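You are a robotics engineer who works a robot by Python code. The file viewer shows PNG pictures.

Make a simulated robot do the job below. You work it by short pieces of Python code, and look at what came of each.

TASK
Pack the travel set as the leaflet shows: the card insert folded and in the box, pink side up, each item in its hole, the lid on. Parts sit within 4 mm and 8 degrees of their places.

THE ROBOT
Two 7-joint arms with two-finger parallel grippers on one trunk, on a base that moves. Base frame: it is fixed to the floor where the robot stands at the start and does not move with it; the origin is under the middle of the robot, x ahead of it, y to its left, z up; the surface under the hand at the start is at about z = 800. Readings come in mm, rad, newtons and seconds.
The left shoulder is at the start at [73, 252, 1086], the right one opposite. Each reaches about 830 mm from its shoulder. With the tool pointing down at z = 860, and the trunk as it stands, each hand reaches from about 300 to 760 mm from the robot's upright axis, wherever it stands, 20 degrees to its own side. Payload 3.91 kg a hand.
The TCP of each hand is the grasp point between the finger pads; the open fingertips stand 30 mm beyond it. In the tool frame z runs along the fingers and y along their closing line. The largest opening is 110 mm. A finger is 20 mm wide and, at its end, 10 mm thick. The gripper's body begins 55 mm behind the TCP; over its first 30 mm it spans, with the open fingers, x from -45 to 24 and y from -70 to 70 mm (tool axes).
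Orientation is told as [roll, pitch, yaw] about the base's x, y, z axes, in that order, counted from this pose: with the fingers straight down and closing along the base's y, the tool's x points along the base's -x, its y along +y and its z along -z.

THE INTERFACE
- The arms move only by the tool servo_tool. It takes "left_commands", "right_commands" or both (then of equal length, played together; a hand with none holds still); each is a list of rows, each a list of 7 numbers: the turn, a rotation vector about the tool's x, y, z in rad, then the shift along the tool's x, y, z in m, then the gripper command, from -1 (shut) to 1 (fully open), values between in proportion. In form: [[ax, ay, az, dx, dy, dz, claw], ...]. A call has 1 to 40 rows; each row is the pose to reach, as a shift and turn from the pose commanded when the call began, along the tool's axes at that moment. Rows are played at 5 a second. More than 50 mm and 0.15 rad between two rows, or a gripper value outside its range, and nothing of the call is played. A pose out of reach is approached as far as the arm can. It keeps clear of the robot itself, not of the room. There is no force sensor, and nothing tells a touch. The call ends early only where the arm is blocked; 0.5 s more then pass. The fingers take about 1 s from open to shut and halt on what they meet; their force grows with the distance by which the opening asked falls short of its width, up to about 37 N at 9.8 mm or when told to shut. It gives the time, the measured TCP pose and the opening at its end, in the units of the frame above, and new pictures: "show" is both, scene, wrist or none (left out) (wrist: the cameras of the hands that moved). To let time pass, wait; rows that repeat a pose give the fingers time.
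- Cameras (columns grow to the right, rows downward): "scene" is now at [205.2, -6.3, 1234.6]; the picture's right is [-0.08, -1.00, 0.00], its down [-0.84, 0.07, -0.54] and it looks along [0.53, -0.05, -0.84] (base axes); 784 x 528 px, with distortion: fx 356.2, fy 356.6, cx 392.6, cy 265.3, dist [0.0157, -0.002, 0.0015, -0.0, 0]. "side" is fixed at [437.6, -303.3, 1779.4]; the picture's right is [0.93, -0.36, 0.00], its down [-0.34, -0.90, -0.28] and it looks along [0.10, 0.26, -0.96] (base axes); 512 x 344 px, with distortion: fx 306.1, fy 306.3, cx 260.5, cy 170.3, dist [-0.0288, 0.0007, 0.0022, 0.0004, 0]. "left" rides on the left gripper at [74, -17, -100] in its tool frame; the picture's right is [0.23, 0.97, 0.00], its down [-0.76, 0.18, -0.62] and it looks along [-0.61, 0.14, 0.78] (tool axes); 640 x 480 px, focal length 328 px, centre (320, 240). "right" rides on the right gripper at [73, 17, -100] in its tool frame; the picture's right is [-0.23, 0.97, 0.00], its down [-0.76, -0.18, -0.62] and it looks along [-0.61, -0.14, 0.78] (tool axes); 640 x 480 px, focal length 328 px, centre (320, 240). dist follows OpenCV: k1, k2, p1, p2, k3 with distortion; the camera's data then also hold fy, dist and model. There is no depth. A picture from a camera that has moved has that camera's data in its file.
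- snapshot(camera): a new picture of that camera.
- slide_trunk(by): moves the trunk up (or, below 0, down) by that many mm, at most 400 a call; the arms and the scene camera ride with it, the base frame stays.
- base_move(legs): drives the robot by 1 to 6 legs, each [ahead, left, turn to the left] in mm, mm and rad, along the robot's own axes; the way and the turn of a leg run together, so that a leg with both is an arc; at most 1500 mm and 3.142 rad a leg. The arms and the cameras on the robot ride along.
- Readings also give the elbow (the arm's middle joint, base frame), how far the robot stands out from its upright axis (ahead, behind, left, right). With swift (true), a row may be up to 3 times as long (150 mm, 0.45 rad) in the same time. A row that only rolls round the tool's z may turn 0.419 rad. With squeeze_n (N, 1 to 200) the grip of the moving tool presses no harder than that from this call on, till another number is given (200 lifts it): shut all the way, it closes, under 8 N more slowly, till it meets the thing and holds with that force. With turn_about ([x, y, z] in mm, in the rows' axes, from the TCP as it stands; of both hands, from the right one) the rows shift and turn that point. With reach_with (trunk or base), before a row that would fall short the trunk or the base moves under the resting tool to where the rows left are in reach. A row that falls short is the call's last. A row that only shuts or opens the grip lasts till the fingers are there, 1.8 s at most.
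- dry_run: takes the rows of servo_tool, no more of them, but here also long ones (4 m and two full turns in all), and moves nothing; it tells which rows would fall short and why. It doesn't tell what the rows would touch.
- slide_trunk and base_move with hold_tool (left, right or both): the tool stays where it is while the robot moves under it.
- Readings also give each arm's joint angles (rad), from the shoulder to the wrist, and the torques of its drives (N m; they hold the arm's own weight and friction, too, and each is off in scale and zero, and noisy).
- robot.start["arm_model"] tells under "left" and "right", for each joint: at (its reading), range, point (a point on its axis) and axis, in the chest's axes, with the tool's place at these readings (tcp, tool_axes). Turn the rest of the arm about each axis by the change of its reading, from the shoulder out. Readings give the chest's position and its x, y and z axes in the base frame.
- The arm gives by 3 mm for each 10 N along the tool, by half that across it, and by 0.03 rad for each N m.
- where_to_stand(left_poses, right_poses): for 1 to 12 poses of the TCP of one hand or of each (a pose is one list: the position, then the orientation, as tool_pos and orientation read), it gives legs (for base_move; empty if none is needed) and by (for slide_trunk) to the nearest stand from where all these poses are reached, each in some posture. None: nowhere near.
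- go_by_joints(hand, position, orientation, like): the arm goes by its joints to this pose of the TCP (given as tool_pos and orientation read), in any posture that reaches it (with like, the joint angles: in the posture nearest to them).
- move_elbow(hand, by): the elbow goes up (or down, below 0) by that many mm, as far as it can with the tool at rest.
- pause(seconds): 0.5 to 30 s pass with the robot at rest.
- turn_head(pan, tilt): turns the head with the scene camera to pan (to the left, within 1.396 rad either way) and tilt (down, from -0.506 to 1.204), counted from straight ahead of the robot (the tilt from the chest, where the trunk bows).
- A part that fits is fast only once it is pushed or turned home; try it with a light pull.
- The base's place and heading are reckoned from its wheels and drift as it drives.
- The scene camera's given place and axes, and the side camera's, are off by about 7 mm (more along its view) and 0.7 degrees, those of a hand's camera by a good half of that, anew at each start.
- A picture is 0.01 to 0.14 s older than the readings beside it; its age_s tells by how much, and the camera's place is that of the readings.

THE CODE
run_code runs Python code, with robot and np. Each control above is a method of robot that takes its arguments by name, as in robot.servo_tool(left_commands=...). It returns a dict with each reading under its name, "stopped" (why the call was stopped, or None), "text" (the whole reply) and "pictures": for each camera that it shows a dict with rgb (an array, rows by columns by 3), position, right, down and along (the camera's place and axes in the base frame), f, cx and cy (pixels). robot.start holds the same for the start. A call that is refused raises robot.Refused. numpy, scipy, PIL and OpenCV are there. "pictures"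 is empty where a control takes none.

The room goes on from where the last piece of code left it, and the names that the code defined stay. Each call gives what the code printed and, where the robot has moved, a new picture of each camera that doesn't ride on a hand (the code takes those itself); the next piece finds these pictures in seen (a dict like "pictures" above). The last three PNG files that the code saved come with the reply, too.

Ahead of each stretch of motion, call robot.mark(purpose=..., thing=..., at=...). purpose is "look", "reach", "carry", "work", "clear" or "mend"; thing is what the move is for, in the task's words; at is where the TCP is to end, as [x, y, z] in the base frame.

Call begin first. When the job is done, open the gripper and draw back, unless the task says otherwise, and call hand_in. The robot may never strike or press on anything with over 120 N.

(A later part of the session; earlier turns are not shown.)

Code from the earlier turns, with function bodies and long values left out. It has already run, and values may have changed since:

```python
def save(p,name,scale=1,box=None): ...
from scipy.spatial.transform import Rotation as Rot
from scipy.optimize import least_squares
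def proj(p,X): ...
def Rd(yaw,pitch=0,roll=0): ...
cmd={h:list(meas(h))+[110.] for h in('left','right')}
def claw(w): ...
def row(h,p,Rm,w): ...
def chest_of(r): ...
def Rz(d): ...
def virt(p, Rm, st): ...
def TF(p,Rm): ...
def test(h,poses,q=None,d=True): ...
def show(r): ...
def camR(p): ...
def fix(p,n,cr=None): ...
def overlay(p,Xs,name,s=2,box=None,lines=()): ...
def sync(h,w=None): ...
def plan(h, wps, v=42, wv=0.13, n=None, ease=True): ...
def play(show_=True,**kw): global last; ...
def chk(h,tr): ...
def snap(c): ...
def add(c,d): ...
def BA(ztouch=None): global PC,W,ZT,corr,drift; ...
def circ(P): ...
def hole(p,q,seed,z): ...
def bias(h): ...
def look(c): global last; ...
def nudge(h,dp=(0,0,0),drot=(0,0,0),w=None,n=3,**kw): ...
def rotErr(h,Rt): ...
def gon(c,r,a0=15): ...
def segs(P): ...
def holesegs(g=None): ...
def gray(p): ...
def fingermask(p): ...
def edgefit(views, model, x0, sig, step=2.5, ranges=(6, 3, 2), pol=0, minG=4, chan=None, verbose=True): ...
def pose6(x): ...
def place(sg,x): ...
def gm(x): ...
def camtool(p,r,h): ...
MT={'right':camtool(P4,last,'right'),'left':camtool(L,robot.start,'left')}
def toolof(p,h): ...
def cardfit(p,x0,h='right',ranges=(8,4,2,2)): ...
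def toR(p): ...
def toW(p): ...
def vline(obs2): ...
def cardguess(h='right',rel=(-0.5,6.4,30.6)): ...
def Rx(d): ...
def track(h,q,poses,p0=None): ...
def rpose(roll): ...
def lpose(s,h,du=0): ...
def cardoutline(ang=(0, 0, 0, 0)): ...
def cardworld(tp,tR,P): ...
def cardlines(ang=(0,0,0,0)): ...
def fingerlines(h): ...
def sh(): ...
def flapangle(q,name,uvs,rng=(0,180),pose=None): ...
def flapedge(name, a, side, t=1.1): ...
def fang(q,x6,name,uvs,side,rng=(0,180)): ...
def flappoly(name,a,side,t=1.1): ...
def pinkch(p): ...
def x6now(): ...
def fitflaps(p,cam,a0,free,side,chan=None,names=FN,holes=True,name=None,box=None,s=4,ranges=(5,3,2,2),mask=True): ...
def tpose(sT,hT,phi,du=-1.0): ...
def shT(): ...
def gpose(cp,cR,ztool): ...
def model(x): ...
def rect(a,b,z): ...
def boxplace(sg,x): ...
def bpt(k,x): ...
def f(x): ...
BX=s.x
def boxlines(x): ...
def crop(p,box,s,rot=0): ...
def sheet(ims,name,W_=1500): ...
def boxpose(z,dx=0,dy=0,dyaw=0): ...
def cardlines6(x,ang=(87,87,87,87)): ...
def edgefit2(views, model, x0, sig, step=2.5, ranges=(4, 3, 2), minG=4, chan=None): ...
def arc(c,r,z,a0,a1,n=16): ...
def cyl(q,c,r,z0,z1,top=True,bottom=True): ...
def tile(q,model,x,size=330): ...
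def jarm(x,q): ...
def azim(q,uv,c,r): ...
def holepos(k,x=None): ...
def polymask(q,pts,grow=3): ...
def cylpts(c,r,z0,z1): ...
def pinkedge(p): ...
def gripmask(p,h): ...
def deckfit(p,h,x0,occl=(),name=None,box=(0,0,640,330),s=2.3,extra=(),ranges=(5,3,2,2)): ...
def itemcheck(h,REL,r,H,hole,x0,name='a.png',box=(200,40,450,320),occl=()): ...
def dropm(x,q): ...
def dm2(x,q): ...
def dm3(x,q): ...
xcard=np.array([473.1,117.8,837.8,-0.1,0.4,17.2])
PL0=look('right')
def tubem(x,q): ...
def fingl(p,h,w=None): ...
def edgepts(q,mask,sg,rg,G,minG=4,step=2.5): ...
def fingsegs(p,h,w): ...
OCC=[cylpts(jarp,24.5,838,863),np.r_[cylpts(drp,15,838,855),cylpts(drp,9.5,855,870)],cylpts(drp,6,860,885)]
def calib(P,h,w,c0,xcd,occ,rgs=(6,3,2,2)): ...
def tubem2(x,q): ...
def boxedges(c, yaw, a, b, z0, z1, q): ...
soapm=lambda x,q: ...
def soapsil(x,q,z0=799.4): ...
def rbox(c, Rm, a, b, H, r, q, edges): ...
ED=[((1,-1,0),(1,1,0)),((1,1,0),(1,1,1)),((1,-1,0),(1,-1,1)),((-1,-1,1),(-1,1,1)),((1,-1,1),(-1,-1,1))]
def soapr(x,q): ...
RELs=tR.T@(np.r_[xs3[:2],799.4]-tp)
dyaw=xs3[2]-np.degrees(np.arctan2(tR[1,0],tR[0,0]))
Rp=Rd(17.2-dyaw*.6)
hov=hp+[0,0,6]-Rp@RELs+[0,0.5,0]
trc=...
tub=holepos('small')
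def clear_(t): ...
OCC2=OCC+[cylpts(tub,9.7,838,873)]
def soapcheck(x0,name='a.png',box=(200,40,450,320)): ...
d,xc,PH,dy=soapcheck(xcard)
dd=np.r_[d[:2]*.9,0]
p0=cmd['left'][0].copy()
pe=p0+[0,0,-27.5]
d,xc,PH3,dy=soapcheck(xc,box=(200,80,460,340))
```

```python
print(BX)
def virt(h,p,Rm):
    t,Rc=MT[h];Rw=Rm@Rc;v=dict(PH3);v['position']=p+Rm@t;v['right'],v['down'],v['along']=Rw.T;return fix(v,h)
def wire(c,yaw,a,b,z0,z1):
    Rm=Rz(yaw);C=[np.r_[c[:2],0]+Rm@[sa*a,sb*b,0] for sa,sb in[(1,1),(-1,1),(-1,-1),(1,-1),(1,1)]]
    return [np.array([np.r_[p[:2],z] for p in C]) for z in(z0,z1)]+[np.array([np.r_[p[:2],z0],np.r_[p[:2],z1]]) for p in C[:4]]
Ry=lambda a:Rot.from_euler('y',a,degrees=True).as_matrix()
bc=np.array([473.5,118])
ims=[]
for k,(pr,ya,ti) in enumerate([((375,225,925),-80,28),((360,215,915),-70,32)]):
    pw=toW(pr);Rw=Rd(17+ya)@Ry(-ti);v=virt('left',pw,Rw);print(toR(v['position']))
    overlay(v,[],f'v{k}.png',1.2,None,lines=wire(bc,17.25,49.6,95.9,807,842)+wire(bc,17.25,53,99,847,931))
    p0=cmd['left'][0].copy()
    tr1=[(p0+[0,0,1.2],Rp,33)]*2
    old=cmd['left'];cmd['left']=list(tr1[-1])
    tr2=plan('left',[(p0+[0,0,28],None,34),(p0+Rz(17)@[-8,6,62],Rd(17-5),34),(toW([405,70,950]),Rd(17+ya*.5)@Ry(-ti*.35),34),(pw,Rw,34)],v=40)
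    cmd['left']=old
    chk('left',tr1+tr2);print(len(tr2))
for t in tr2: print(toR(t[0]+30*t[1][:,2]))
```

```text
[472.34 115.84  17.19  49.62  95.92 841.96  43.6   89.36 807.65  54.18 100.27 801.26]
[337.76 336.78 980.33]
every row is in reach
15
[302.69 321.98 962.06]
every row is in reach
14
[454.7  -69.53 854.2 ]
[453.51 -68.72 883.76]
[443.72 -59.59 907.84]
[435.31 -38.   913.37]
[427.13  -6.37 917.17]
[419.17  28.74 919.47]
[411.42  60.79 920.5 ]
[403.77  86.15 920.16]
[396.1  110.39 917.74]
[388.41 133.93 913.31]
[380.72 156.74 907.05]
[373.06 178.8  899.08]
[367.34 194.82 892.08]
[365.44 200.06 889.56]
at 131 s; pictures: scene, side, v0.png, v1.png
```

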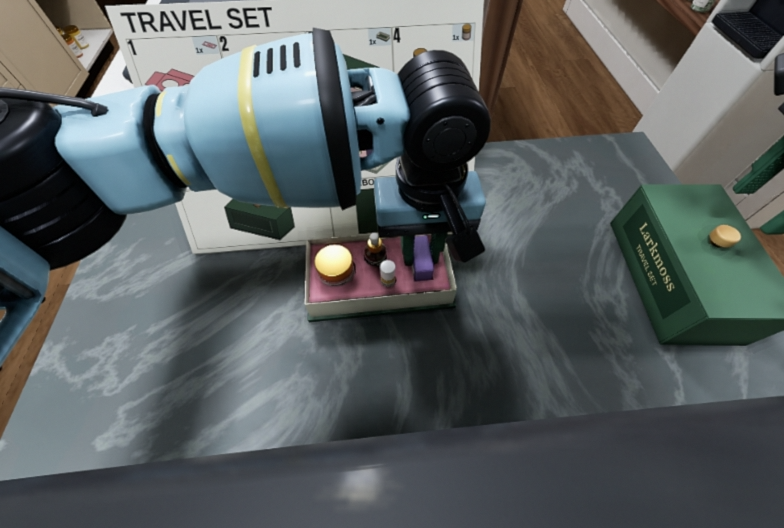

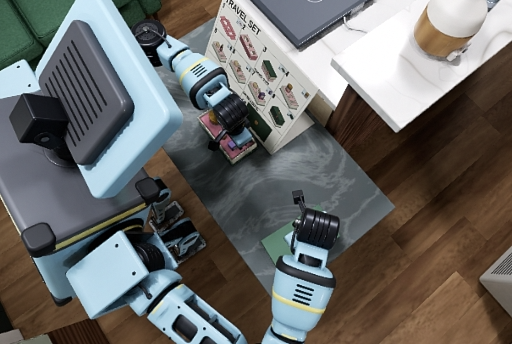

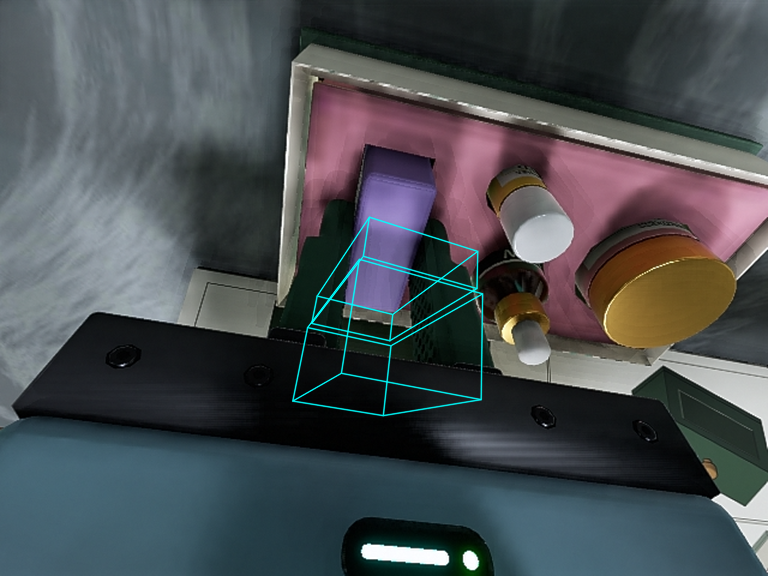

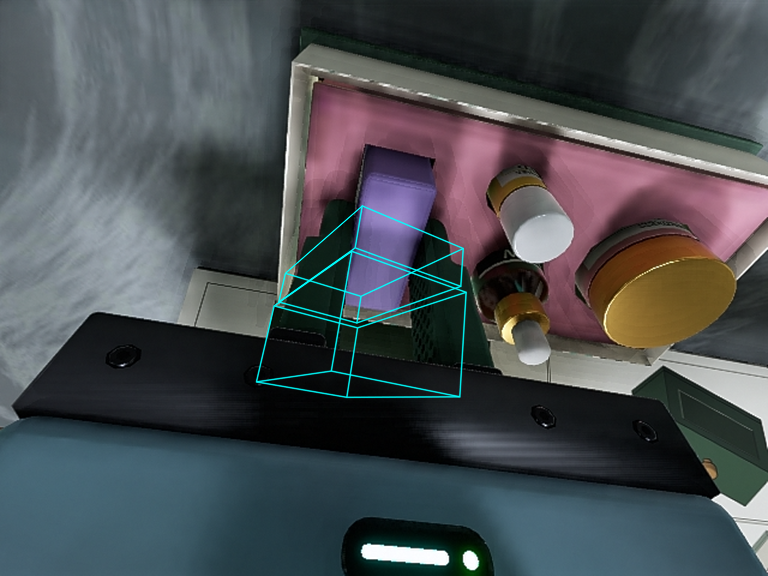

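```python
def fingbox(p,Rm,w):
    L=[]
    for sg in(-1,1):
        for xx in(-10,10):
            L.append(np.array([p+Rm@[xx,sg*(w/2+b),c] for b,c in[(0,-55),(0,30),(10,30),(10,5),(17,2),(20,-55)]]))
    return L
for k,(pr,ya,ti) in enumerate([((385,165,935),-78,30),((380,160,950),-75,26)]):
    pw=toW(pr);Rw=Rd(17+ya)@Ry(-ti);v=virt('left',pw,Rw);print(toR(v['position']))
    overlay(v,[],f'w{k}.png',1.2,None,lines=wire(bc,17.25,49.6,95.9,807,842)+wire(bc,17.25,53,99,847,931)+fingbox(pw,Rw,104))
    old=cmd['left'];cmd['left']=list(tr1[-1])
    tr2=plan('left',[(p0+[0,0,28],None,34),(p0+Rz(17)@[-8,6,62],Rd(17-5),36),(toW([410,50,953]),Rd(17+ya*.5)@Ry(-ti*.4),70),(pw,Rw,104)],v=40)
    cmd['left']=old
    chk('left',tr1+tr2);print(len(tr2))
    print([toR(pw+Rw@[a,b,30]) for a in(-10,10) for b in(-62,62)],[toR(pw+Rw@[a,b,-55]) for a in(-45,) for b in(-70,70)])
```

```text
[343.49 277.23 986.22]
every row is in reach
15
[array([329.27, 128.97, 914.02]), array([450.56, 154.75, 914.02]), array([325.67, 145.91, 904.02]), array([446.96, 171.69, 904.02])] [array([ 318.91,  139.23, 1005.13]), array([ 455.86,  168.33, 1005.13])]
[ 333.68  266.18 1009.36]
every row is in reach
14
[array([325.84, 122.57, 927.42]), array([445.62, 154.66, 927.42]), array([321.19, 139.93, 918.65]), array([440.96, 172.03, 918.65])] [array([ 316.61,  126.1 , 1019.16]), array([ 451.84,  162.34, 1019.16])]
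at 131 s; pictures: scene, side, w0.png, w1.png
```

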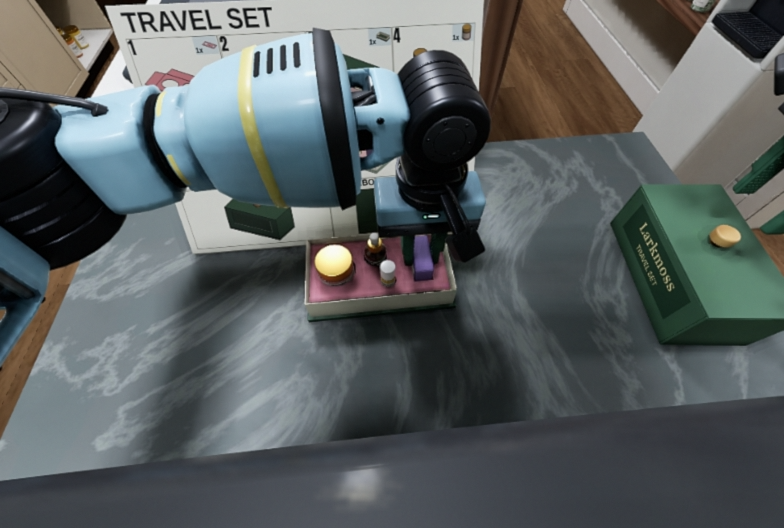

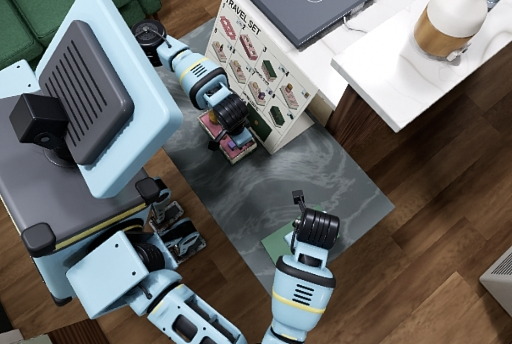

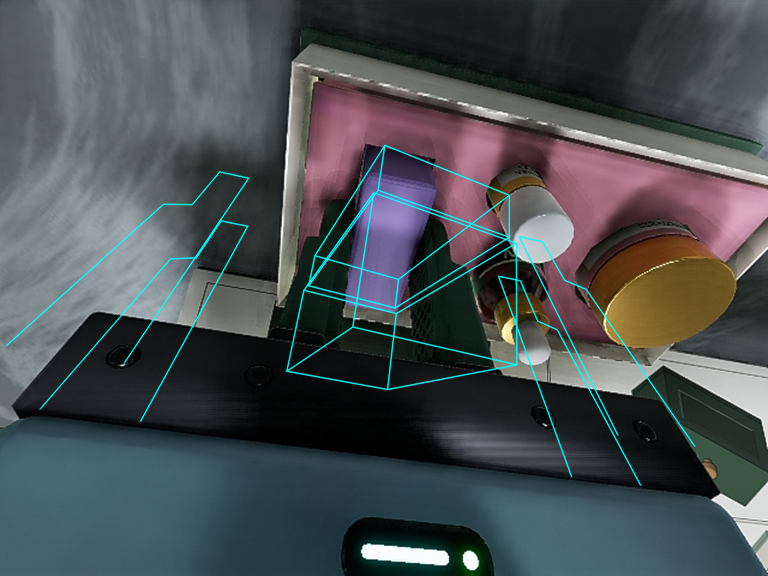

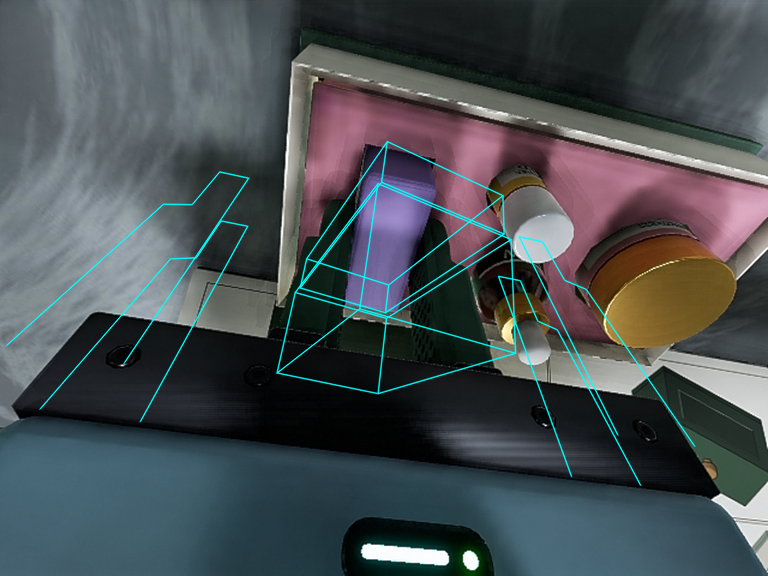

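```python
ya,ti=-73,30
pw=toW([385,170,938]);Rw=Rd(17+ya)@Ry(-ti)
old=cmd['left'];cmd['left']=list(tr1[-1])
tr2=plan('left',[(p0+[0,0,28],None,34),(p0+Rz(17)@[-8,6,64],Rd(17-5),36),(toW([410,50,955]),Rd(17+ya*.5)@Ry(-ti*.4),70),(pw,Rw,104)],v=40)
cmd['left']=old
print(min(min((t[0]+t[1]@[a,b*(t[2]/2+10),30])[2] for a in(-10,10) for b in(-1,1)) for t in tr2[2:9]))
txt=robot.dry_run(left_commands=[row('left',*t) for t in tr1+tr2])['text'];print(txt)
if 'every row' in txt:
    robot.mark(purpose='clear',thing='soap',at=pw.tolist())
    play(left=tr1+tr2)
    PV=look('left');S2=look('scene');save(PV,'a.png',4,(190,80,470,300));save(S2,'b.png',6,(290,215,470,335))
```

```text
909.8758521508853
every row is in reach
left N 16 t 134.5 [355.4 273.7 938.8] [  0.   -29.85 -55.75] w 106.3 err [0.93 1.77 0.8 ] [0.12 0.08 0.25] q [ 1.89  1.14 -1.27  2.41  1.59 -1.18 -0.01]
at 135 s; pictures: scene, side, a.png, b.png
```

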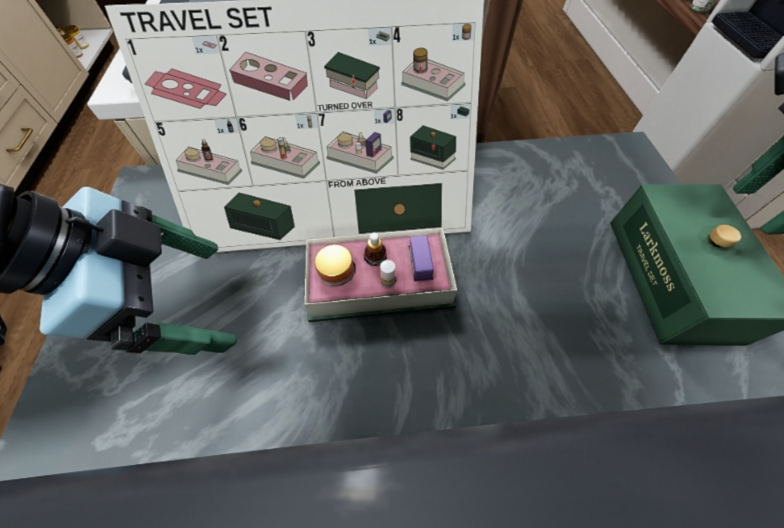

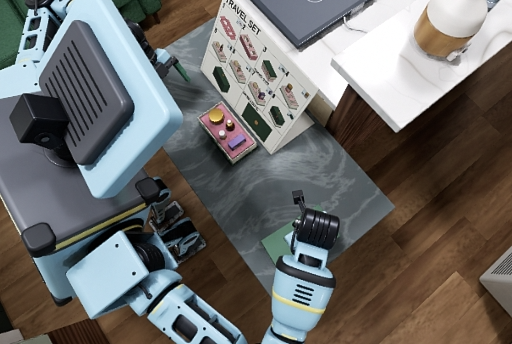

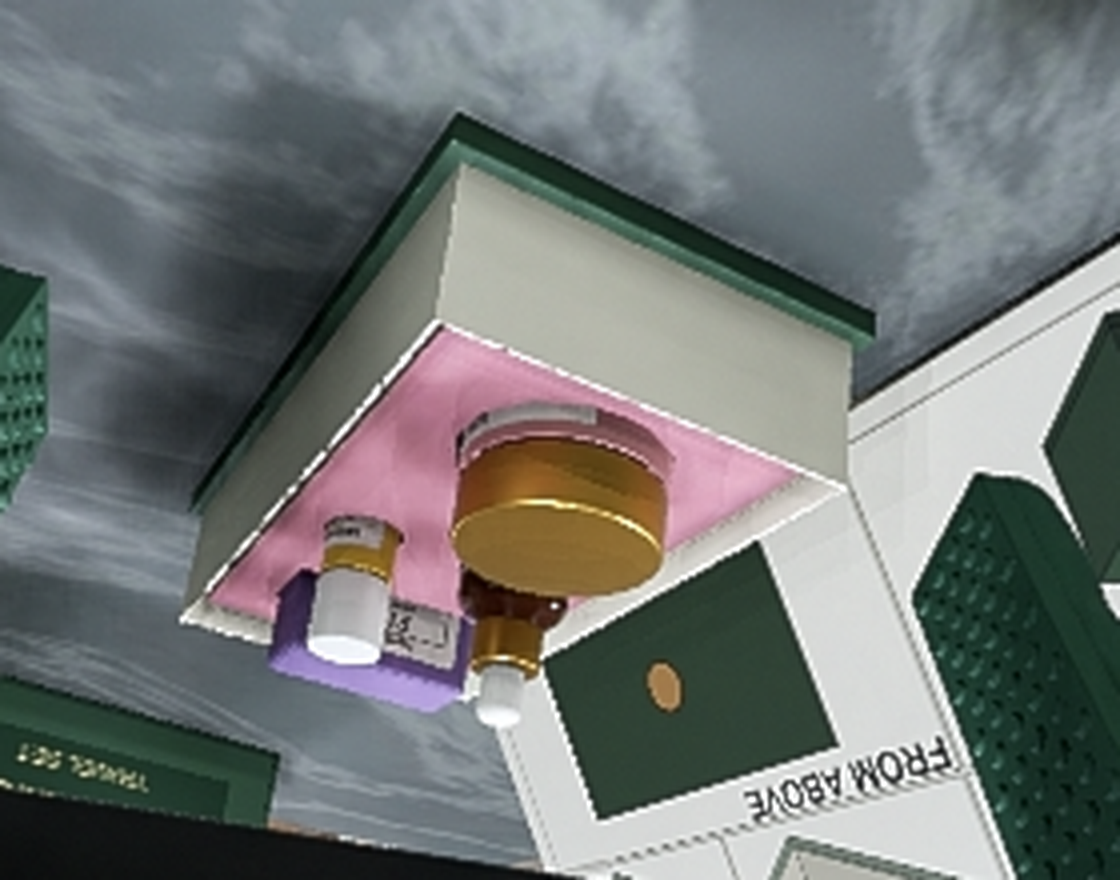

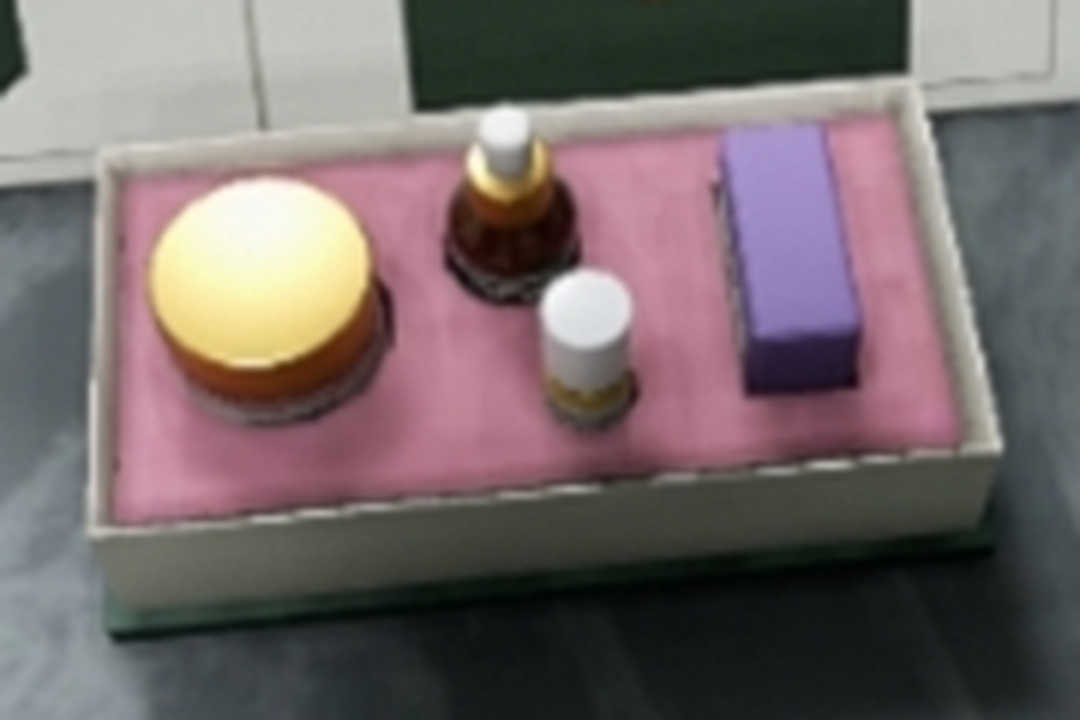

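```python
qv=fix(PV,'left');qs=fix(S2,'scene')
def bpt(x,u,v,z): return np.r_[x[:2],0]+Rz(x[2])@[u,v,0]+[0,0,z]
def sh(p,r,m=2):
    d=(r-p)/np.linalg.norm(r-p);return (p+m*d,r-m*d)
def boxm(x,q):
    # x: cx,cy,yaw,z0(table), a_rim,b_rim,h_rim, a_w,b_w,h_fl, a_f,b_f
    z0=x[3];a,b,h,aw,bw,hf,af,bf=x[4:12];B=lambda u,v,z:bpt(x,u,v,z0+z)
    sg=[sh(B(-a,-b,h),B(-a,b,h)),sh(B(-aw,-bw,hf),B(-aw,bw,hf)),sh(B(-af,-bf,0),B(-af,bf,0)),sh(B(-aw,bw,hf),B(-a,b,h)),sh(B(-aw,-bw,hf),B(-a,-b,h),5),sh(B(-a,-b,h),B(a,-b,h))]
    if q['rgb'].shape[0]==480:
        sg=sg[:5]+[sh(B(-a,b,h),B(a,b,h)),sh(B(-aw,bw,hf),B(aw,bw,hf)),sh(B(-af,bf,0),B(af,bf,0)),sh(B(-af,bf,hf),B(af,bf,hf)),sh(B(-af,-bf,hf),B(-af,bf,hf)),sh(B(aw,bw,hf),B(a,b,h),4),sh(B(af,bf,0),B(af,bf,hf),1)]
    else: sg+=[sh(B(-a,b,h),B(a,b,h))]
    return sg
x0=np.array([473.5,119,17.25,800,49.6,95.9,42,49.6,95.9,7,54,100.3])
xbv=edgefit2([(qv,None)],boxm,x0,[4,4,1,2,.15,.15,.6,.6,.6,.6,.6,.6],ranges=(4,2.5,1.5,1.5));print(xbv)
xbs=edgefit2([(qs,None)],boxm,np.r_[472.5,117.5,xbv[2:]],[4,4,1,2]+[.05]*8,ranges=(2,1.5,1.5));print(xbs)
overlay(qv,[],'a.png',5,(225,95,425,270),lines=[np.array(g_[:2]) for g_ in boxm(xbv,qv)])
overlay(qs,[],'b.png',6,(290,215,470,335),lines=[np.array(g_[:2]) for g_ in boxm(xbs,qs)])
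PL1=look('right');ql=fix(PL1,'right');print(toolof(PL1,'right')[0],toolof(PL0,'right')[0])
def lidm(x,q):
    # cx,cy,yaw(of -front normal), ztop, a(half across), b(half along), H
    a,b,H=x[4:7];B=lambda u,v,z:bpt(x,u,v,x[3]+z)
    return [sh(B(-a,-b,0),B(-a,b,0)),sh(B(a,-b,0),B(a,b,0)),sh(B(-a,-b,0),B(a,-b,0)),sh(B(-a,b,0),B(a,b,0)),sh(B(-a,-b,-H),B(-a,b,-H)),sh(B(-a,-b,-H),B(-a,-b,0)),sh(B(-a,b,-H),B(-a,b,0))]
xl0=np.array([559.5,-289,-79,883,53.5,99.5,83.6])
overlay(ql,[],'c.png',2,(80,0,540,280),lines=[np.array(g_[:2]) for g_ in lidm(xl0,ql)])
```

```text
n 417 med px 0.08
[473.15 116.95  17.47 800.36  49.66  95.89  50.36  48.24  98.87   6.81  52.41  98.88]
n 288 med px 0.16
[472.59 117.7   17.19 794.15  49.66  95.89  50.36  47.42  98.87   6.81  52.41  98.88]
[ 559.49 -288.94  974.55] [ 559.5  -289.35  973.99]
at 135 s; pictures: a.png, b.png, c.png
```

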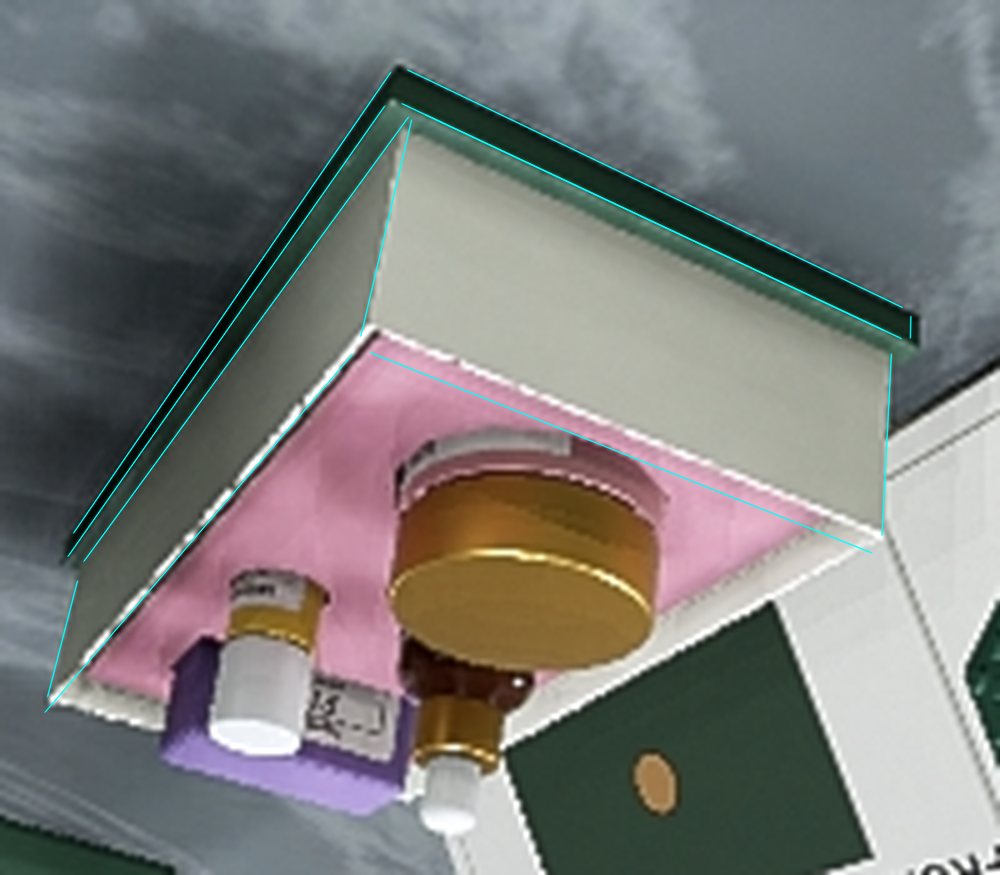

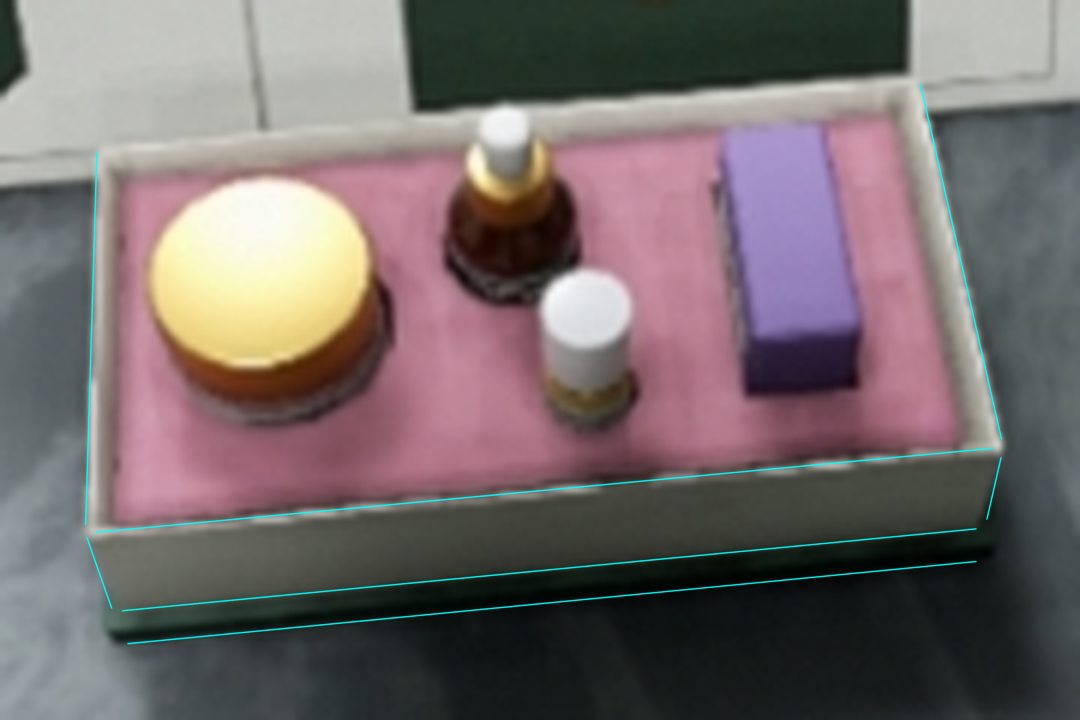

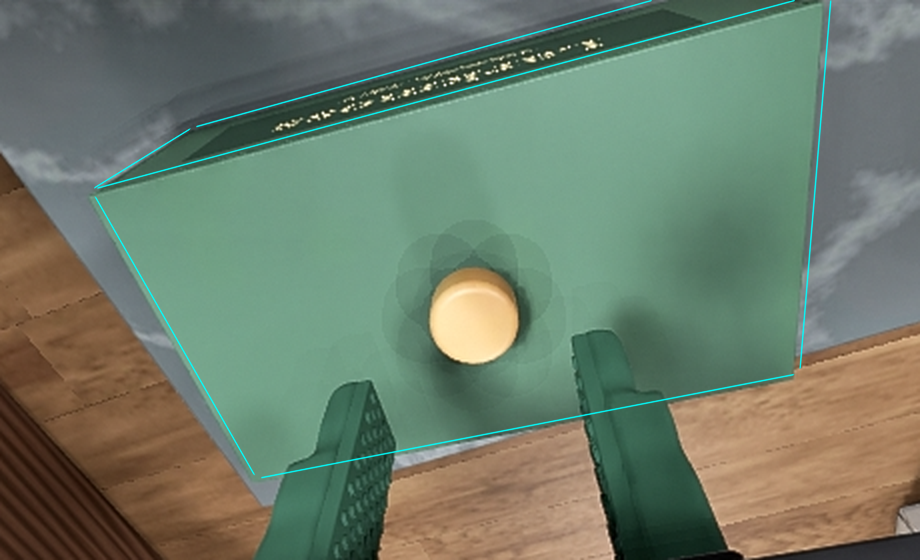

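```python
Z=lambda u,v,s,o:np.array([(u+.5)/s-.5+o[0],(v+.5)/s-.5+o[1]])
ov=[('fb',-1,1,398,66),('ft',-1,1,394,101),('w',-1,1,402,130),('r',-1,1,371,324),('fb',1,1,918,315),('ft',1,1,918,345),('w',1,1,890,356),('r',1,1,884,536),('r',-1,-1,48,699),('w',-1,-1,78,567),('fb',-1,-1,66,545)]
os_=[('r',-1,1,90,536),('r',-1,-1,1001,450),('r',1,-1,918,76),('r',1,1,100,150),('w',-1,1,120,613),('w',-1,-1,982,527),('fb',-1,1,110,640),('fb',-1,-1,993,553)]
def cpt(x,k,su,sv):
    a,b,h,aw,bw,hf,af,bf=x[4:12]
    u,v,z={'r':(a,b,h),'w':(aw,bw,hf),'ft':(af,bf,hf),'fb':(af,bf,0)}[k];return bpt(x,su*u,sv*v,x[3]+z)
def f(y):
    xa=y[:12];xb=np.r_[y[12:16],y[4:12]];r=[]
    for k,su,sv,u,v in ov: r+=list((proj(qv,cpt(xa,k,su,sv))[0]-Z(u,v,5,(225,95)))/.4)
    for k,su,sv,u,v in os_: r+=list((proj(qs,cpt(xb,k,su,sv))[0]-Z(u,v,6,(290,215)))/.4)
    return np.r_[r,(y[3]-800)/1,(y[15]-800)/2,(y[:2]-[473.5,119])/1.5,(y[12:14]-[473,117.5])/2]
s=least_squares(f,np.r_[x0,472.5,117.5,17.2,800]);print(s.x,np.round(s.fun,1))
xbv=s.x[:12];xbs=np.r_[s.x[12:16],s.x[4:12]]
overlay(qv,[],'a.png',5,(225,95,425,270),lines=[np.array(g_[:2]) for g_ in boxm(xbv,qv)])
overlay(qs,[],'b.png',6,(290,215,470,335),lines=[np.array(g_[:2]) for g_ in boxm(xbs,qs)])
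```

```text
[473.59 117.07  17.36 801.83  49.44  95.87  44.57  49.53  96.26   7.33  52.76 100.34 472.51 117.4   17.35 798.58] [ 1.2 -0.1  0.   0.8 -0.3 -1.7 -1.8  0.5  0.8  0.6  0.5  2.5 -0.1 -1.  -0.7 -0.4  0.1 -0.3  0.3 -0.8  1.1 -1.4 -0.7  0.2  1.  -0.7  0.   1.7 -0.7
  0.   0.6 -0.7 -0.9 -0.1 -0.4 -0.   1.  -0.4  1.8 -0.7  0.1 -1.3 -0.2 -0. ]
at 135 s; pictures: a.png, b.png
```

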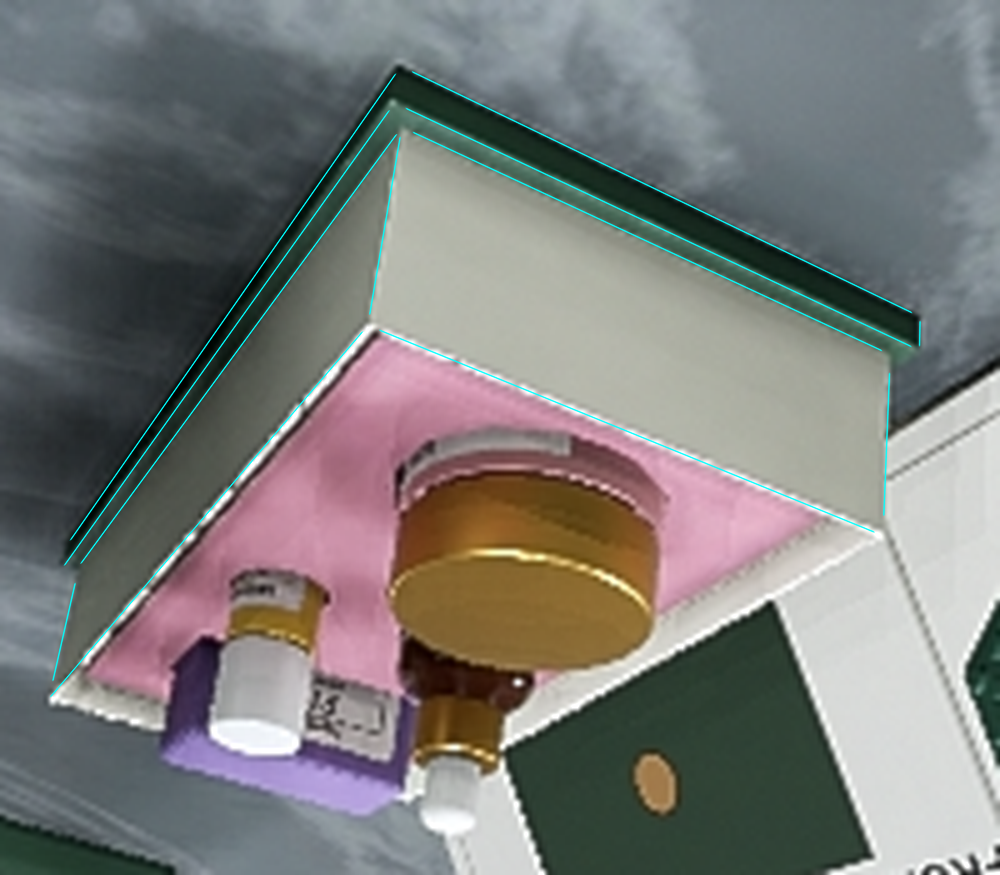

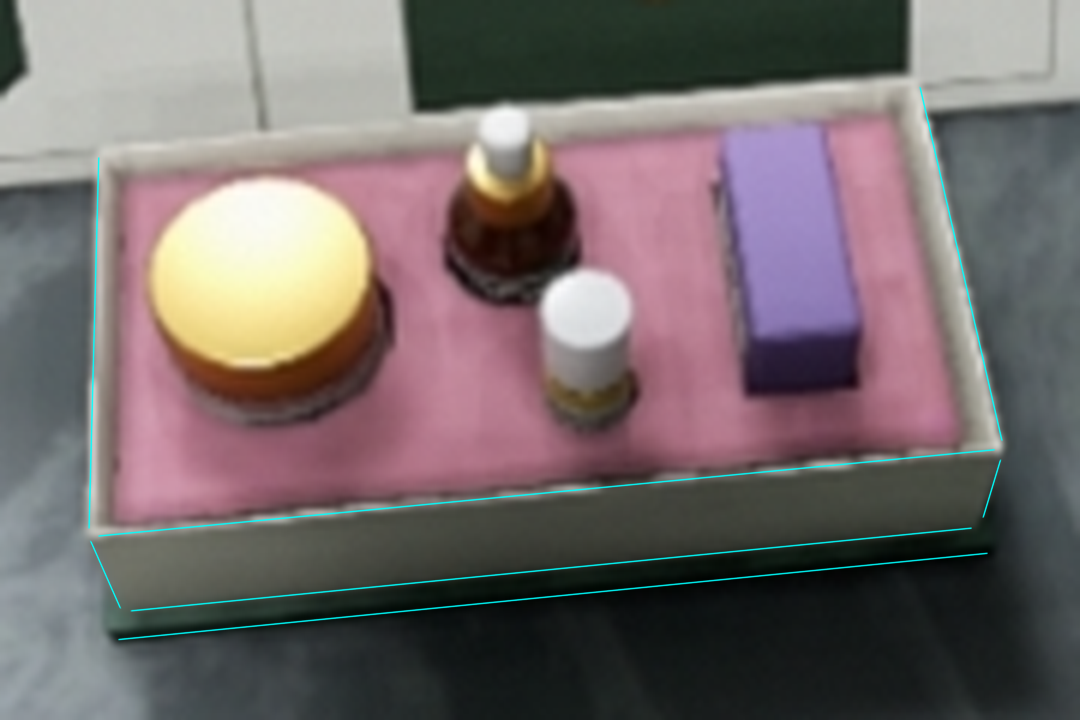

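```python
def lidm2(x,q):
    a,b=x[4:6];H=x[3]-799.4;B=lambda u,v,z:bpt(x,u,v,x[3]+z)
    sg=[sh(B(-a,-b,0),B(-a,b,0)),sh(B(a,-b,0),B(a,b,0)),sh(B(-a,-b,0),B(a,-b,0)),sh(B(-a,b,0),B(a,b,0)),sh(B(-a,-b,-H),B(-a,b,-H)),sh(B(-a,-b,-H),B(-a,-b,0)),sh(B(-a,b,-H),B(-a,b,0))]
    return sg
m=gripmask(PL1,'right')
xl=edgefit2([(ql,m)],lidm2,[558,-290.5,-79,883,53,99.2],[4,4,2,2,.6,.3],ranges=(4,2.5,1.5,1.5),minG=3);print(xl)
overlay(ql,[],'c.png',2.6,(100,0,520,270),lines=[np.array(g_[:2]) for g_ in lidm2(xl,ql)]+[np.array(g_[:2]) for g_ in cyl(ql,xl[:2],11,893,903)])
overlay(qs,[],'b.png',5,(595,170,784,360),lines=[np.array(g_[:2]) for g_ in lidm2(xl,qs)]+[np.array(g_[:2]) for g_ in cyl(qs,xl[:2],11,893,903)])
```

```text
n 290 med px 0.09
[ 557.99 -289.37  -79.16  886.96   52.57   97.6 ]
at 135 s; pictures: c.png, b.png
```

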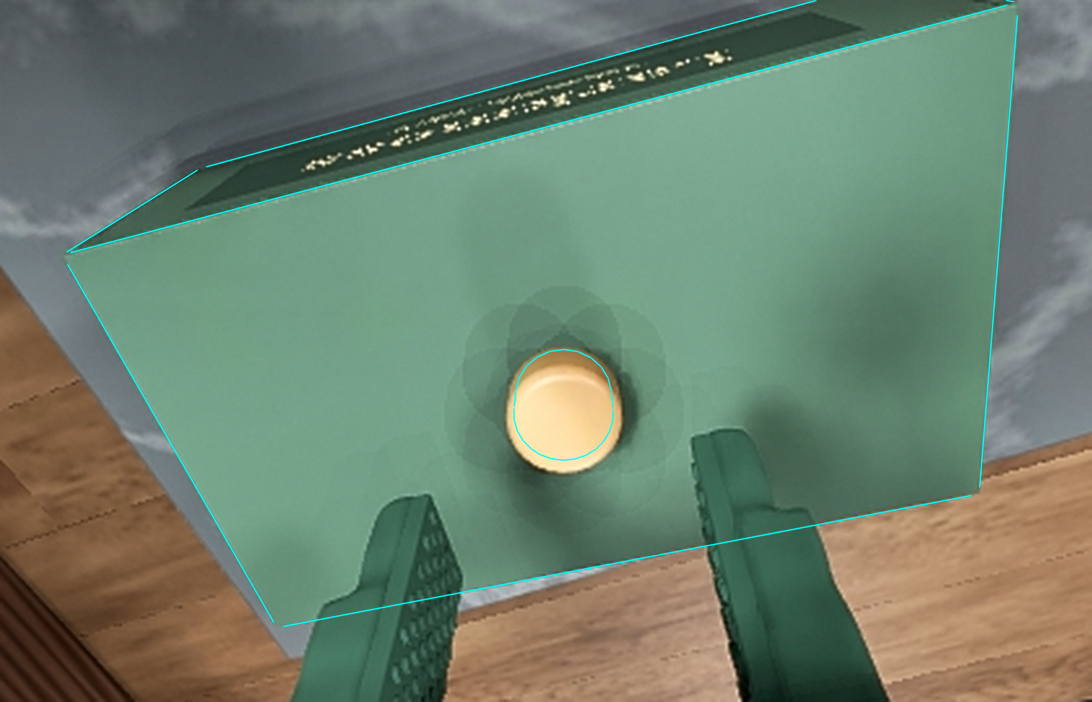

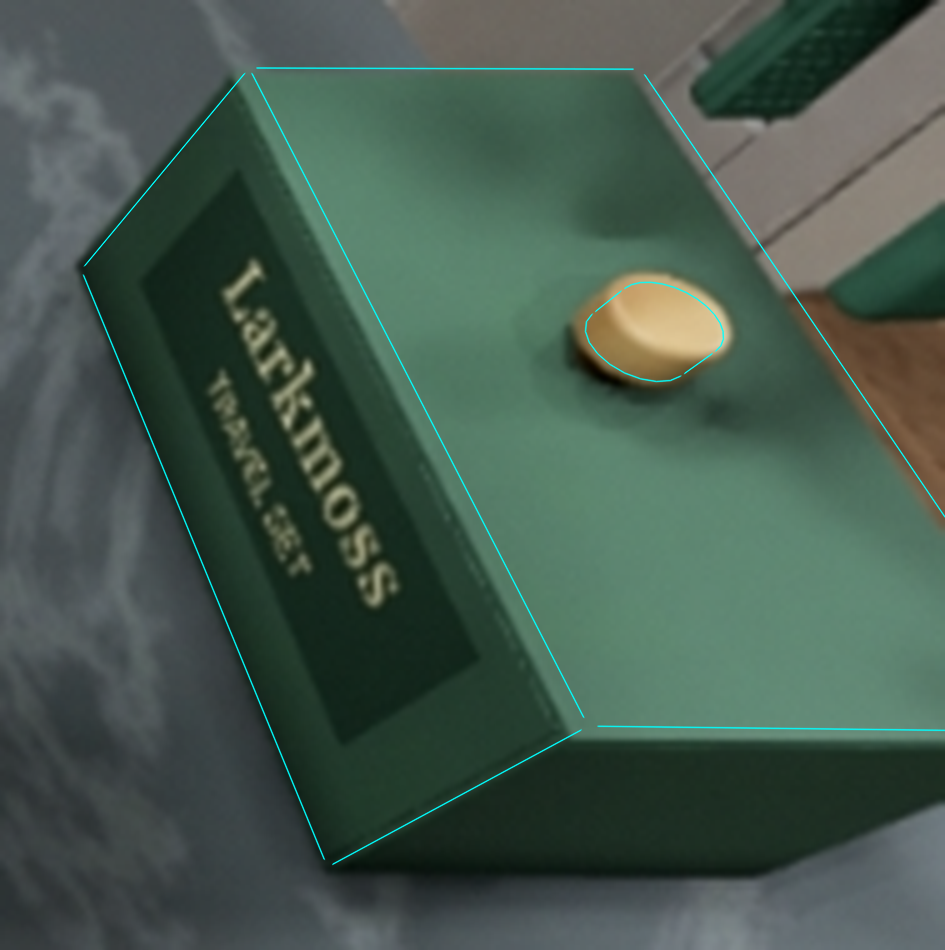

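```python
def lidm3(x,q):
    xx=x[:6].copy()
    if q['rgb'].shape[0]!=480: xx[:2]+=x[6:8]
    return lidm2(xx,q)
xl=edgefit2([(ql,m),(qs,None)],lidm3,[558,-290.5,-79.16,883,53.5,99.6,0,0],[4,4,2,2,.6,.3,1,1],ranges=(3,2,1.5,1.5),minG=3);print(xl)
def knm(x,q):
    c=x[:2]+(xl[6:8] if q['rgb'].shape[0]!=480 else 0)
    return cyl(q,c,x[2],x[3],x[4])
xk=edgefit2([(ql,m),(qs,None)],knm,[xl[0],xl[1],12.8,891,904],[1,1,1,3,3],ranges=(3,2,1.5),step=1.5);print(xk)
overlay(ql,[],'c.png',2.6,(100,0,520,270),lines=[np.array(g_[:2]) for g_ in lidm3(xl,ql)+knm(xk,ql)])
overlay(qs,[],'b.png',5,(595,170,784,360),lines=[np.array(g_[:2]) for g_ in lidm3(xl,qs)+knm(xk,qs)])
```

```text
n 633 med px 0.26
[ 557.94 -290.79  -79.15  883.77   53.64   99.25    0.09    1.95]
n 100 med px 0.13
[ 558.08 -290.39   12.64  893.25  904.04]
at 135 s; pictures: c.png, b.png
```

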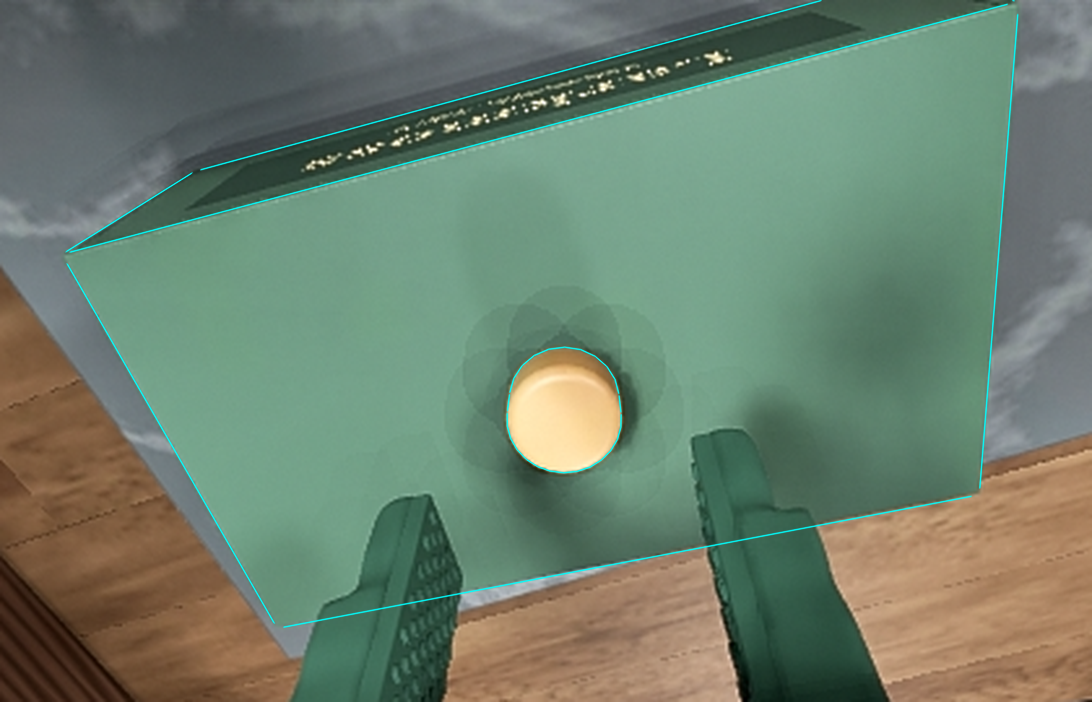

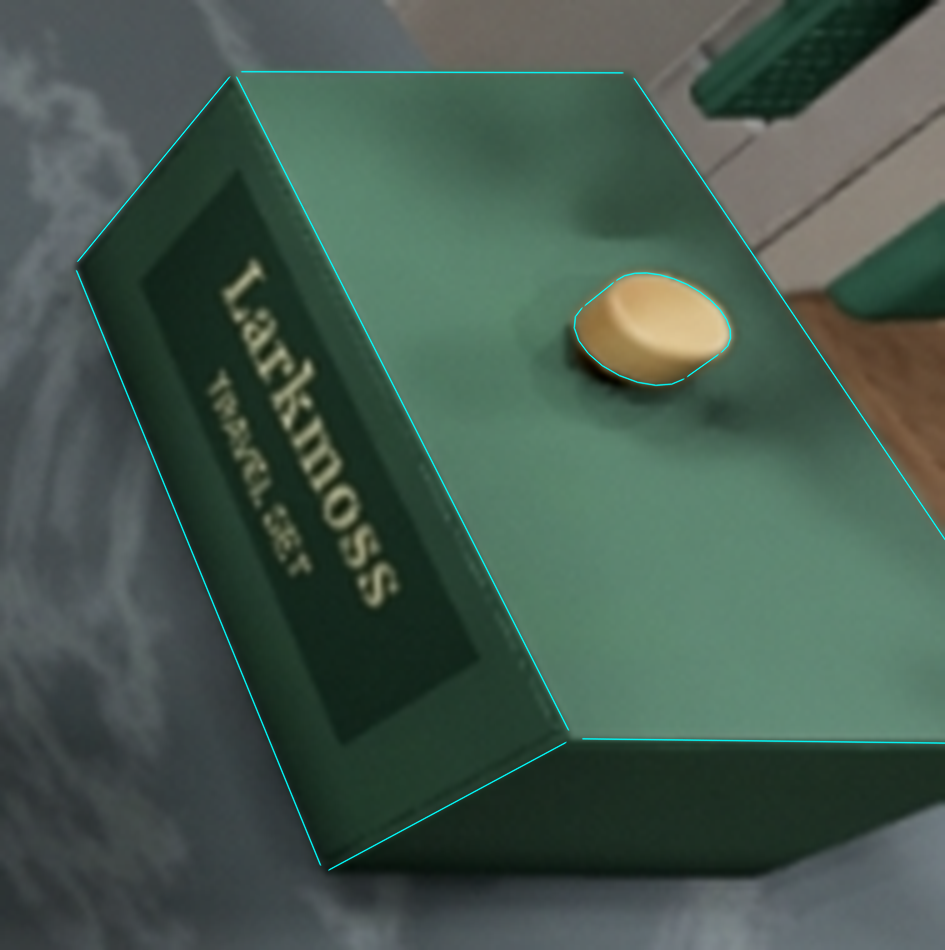

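```python
Rl=Rd(-79.2)
g=np.array([557.8,-290.2,917.3])
robot.mark(purpose='reach',thing='lid',at=g.tolist())
play(right=plan('right',[(g+[0,0,22],Rl,42),(g,None,36)],v=20)+[(g,Rl,0)],squeeze_n=36)
PLG=look('right');ql=fix(PLG,'right');tp,tR=toolof(PLG,'right');print(tp)
m=gripmask(PLG,'right')
xlg=edgefit2([(ql,m)],lidm2,[558,-290.5,-79.15,883.7,53.6,99.25],[3,3,2,2,.05,.05],ranges=(5,3,1.5,1.5),minG=3);print(xlg)
overlay(ql,[],'a.png',1.8,None,lines=[np.array(g_[:2]) for g_ in lidm2(xlg,ql)]+fingl(PLG,'right'))
print(tR.T@(np.r_[xlg[:2],xlg[3]]-tp),np.degrees(np.arctan2(-tR[1,0],-tR[0,0])))
```

```text
right N 6 t 136.3 [ 558.7 -289.3  916. ] [  0.    -0.23 -79.35] w 25.1 err [ 0.9  0.9 -1.3] [-0.23 -0.04 -0.15] q [ 2.09  1.42 -1.49  2.03 -1.55  1.63 -0.86]
[ 559.73 -291.46  915.69]
n 289 med px 0.09
[ 559.29 -290.09  -79.13  885.45   52.     96.87]
[ 1.47 -0.2  30.23] -79.39235037874273
at 136 s; pictures: scene, side, a.png
```

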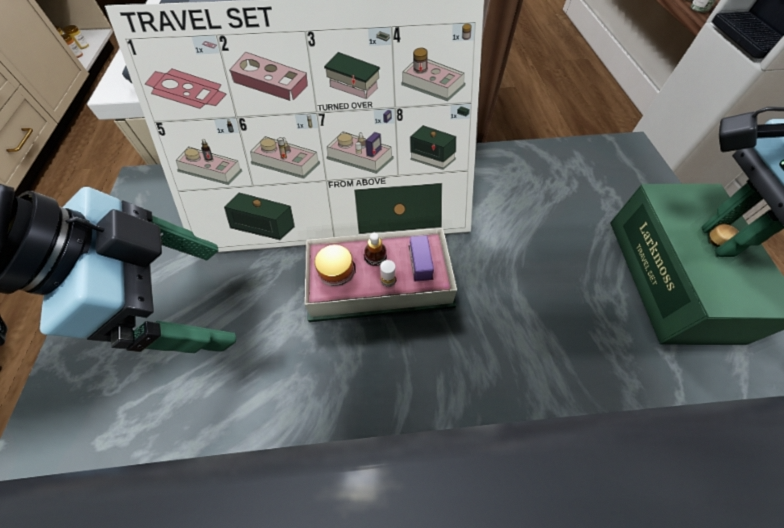

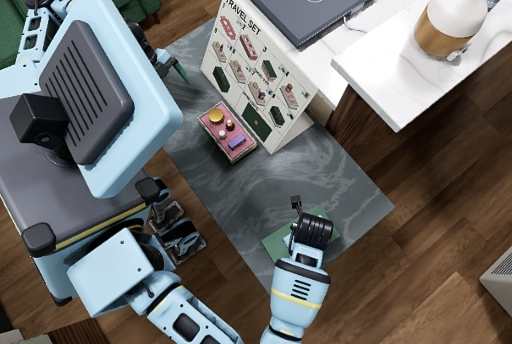

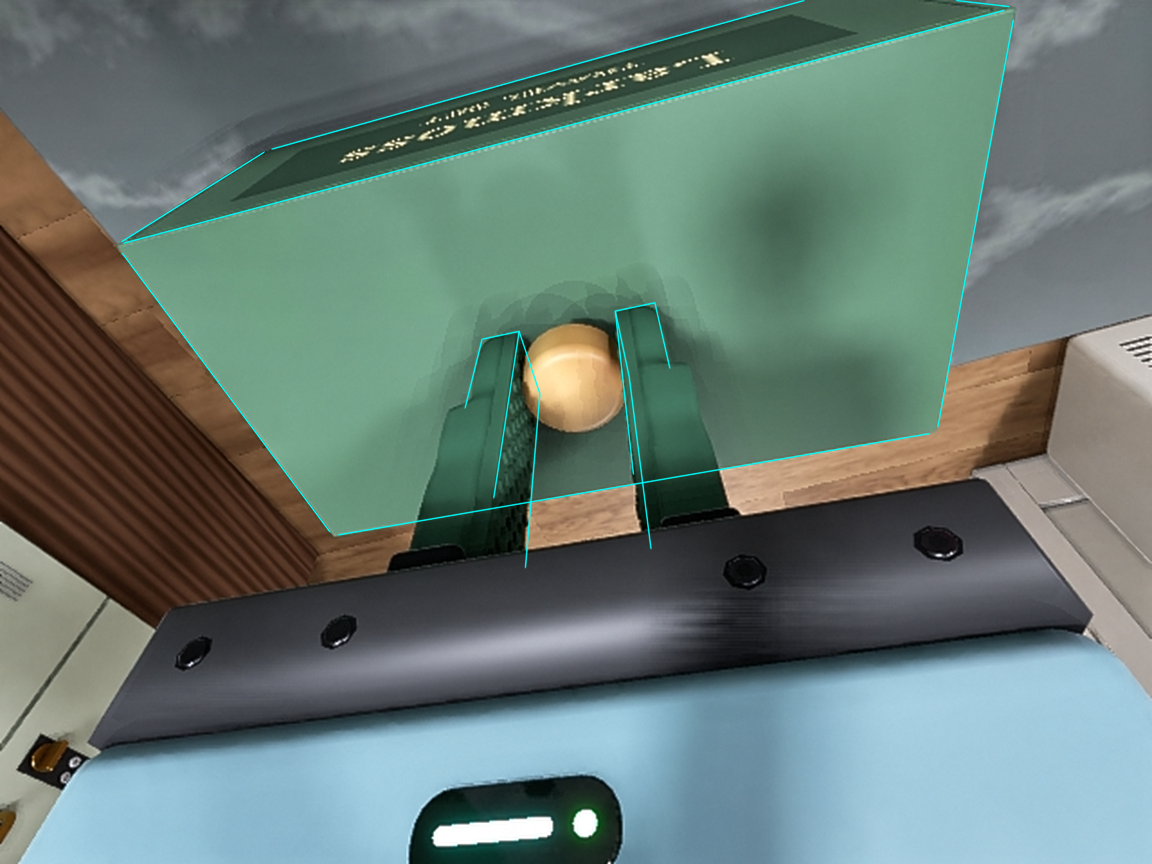

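```python
S3=look('scene');qs3=fix(S3,'scene');ql1=fix(PL1,'right')
def lidj(x,q):
    # x: cx,cy,yaw,ztop,a,b, scene dx,dy, g dx,dy,dz,dyaw
    xx=x[:6].copy()
    if q is qs: xx[:2]+=x[6:8]
    if q is ql: xx[:2]+=x[8:10];xx[2]+=x[11];xx[3]+=x[10]
    return lidm2(xx,q)
for b_ in(99.3,100.3,101.3):
    f_=lambda x,q:lidj(np.r_[x[:5],b_,x[5:]],q)
    x_=edgefit2([(ql1,gripmask(PL1,'right')),(qs,None),(ql,m)],f_,[558,-290.8,-79.15,883.7-(b_-99.3)*2,b_*.538,0,1.5,1,-.5,0,0],[4,4,2,3,1,2,2,2,2,2,.5],ranges=(3,2,1.5,1.5),minG=3);print(b_,x_)
    xx=x_[:4]+[x_[7],x_[8],x_[10],x_[9]];print('   in tool',tR.T@(np.r_[xx[:2],xx[3]]-tp),xx[2])
```

```text
n 923 med px 0.24
99.3 [ 557.9  -290.66  -79.17  883.82   53.46    0.09    1.99    1.31   -1.55   -1.76    0.03]
   in tool [-0.6  -0.67 33.62] -79.1344197292797
n 848 med px 0.22
100.3 [ 557.91 -291.75  -79.15  881.79   54.25    2.01    1.11    1.19   -0.71   -1.07    0.06]
   in tool [-0.82 -0.84 34.97] -79.08927284479341
n 719 med px 0.22
101.3 [ 557.84 -292.16  -78.9   879.65   54.93    4.77   -0.6     0.87    0.5    -0.34   -0.24]
   in tool [ 0.04 -1.07 36.37] -79.14148369685478
at 136 s; pictures: none, as the robot has not moved
```

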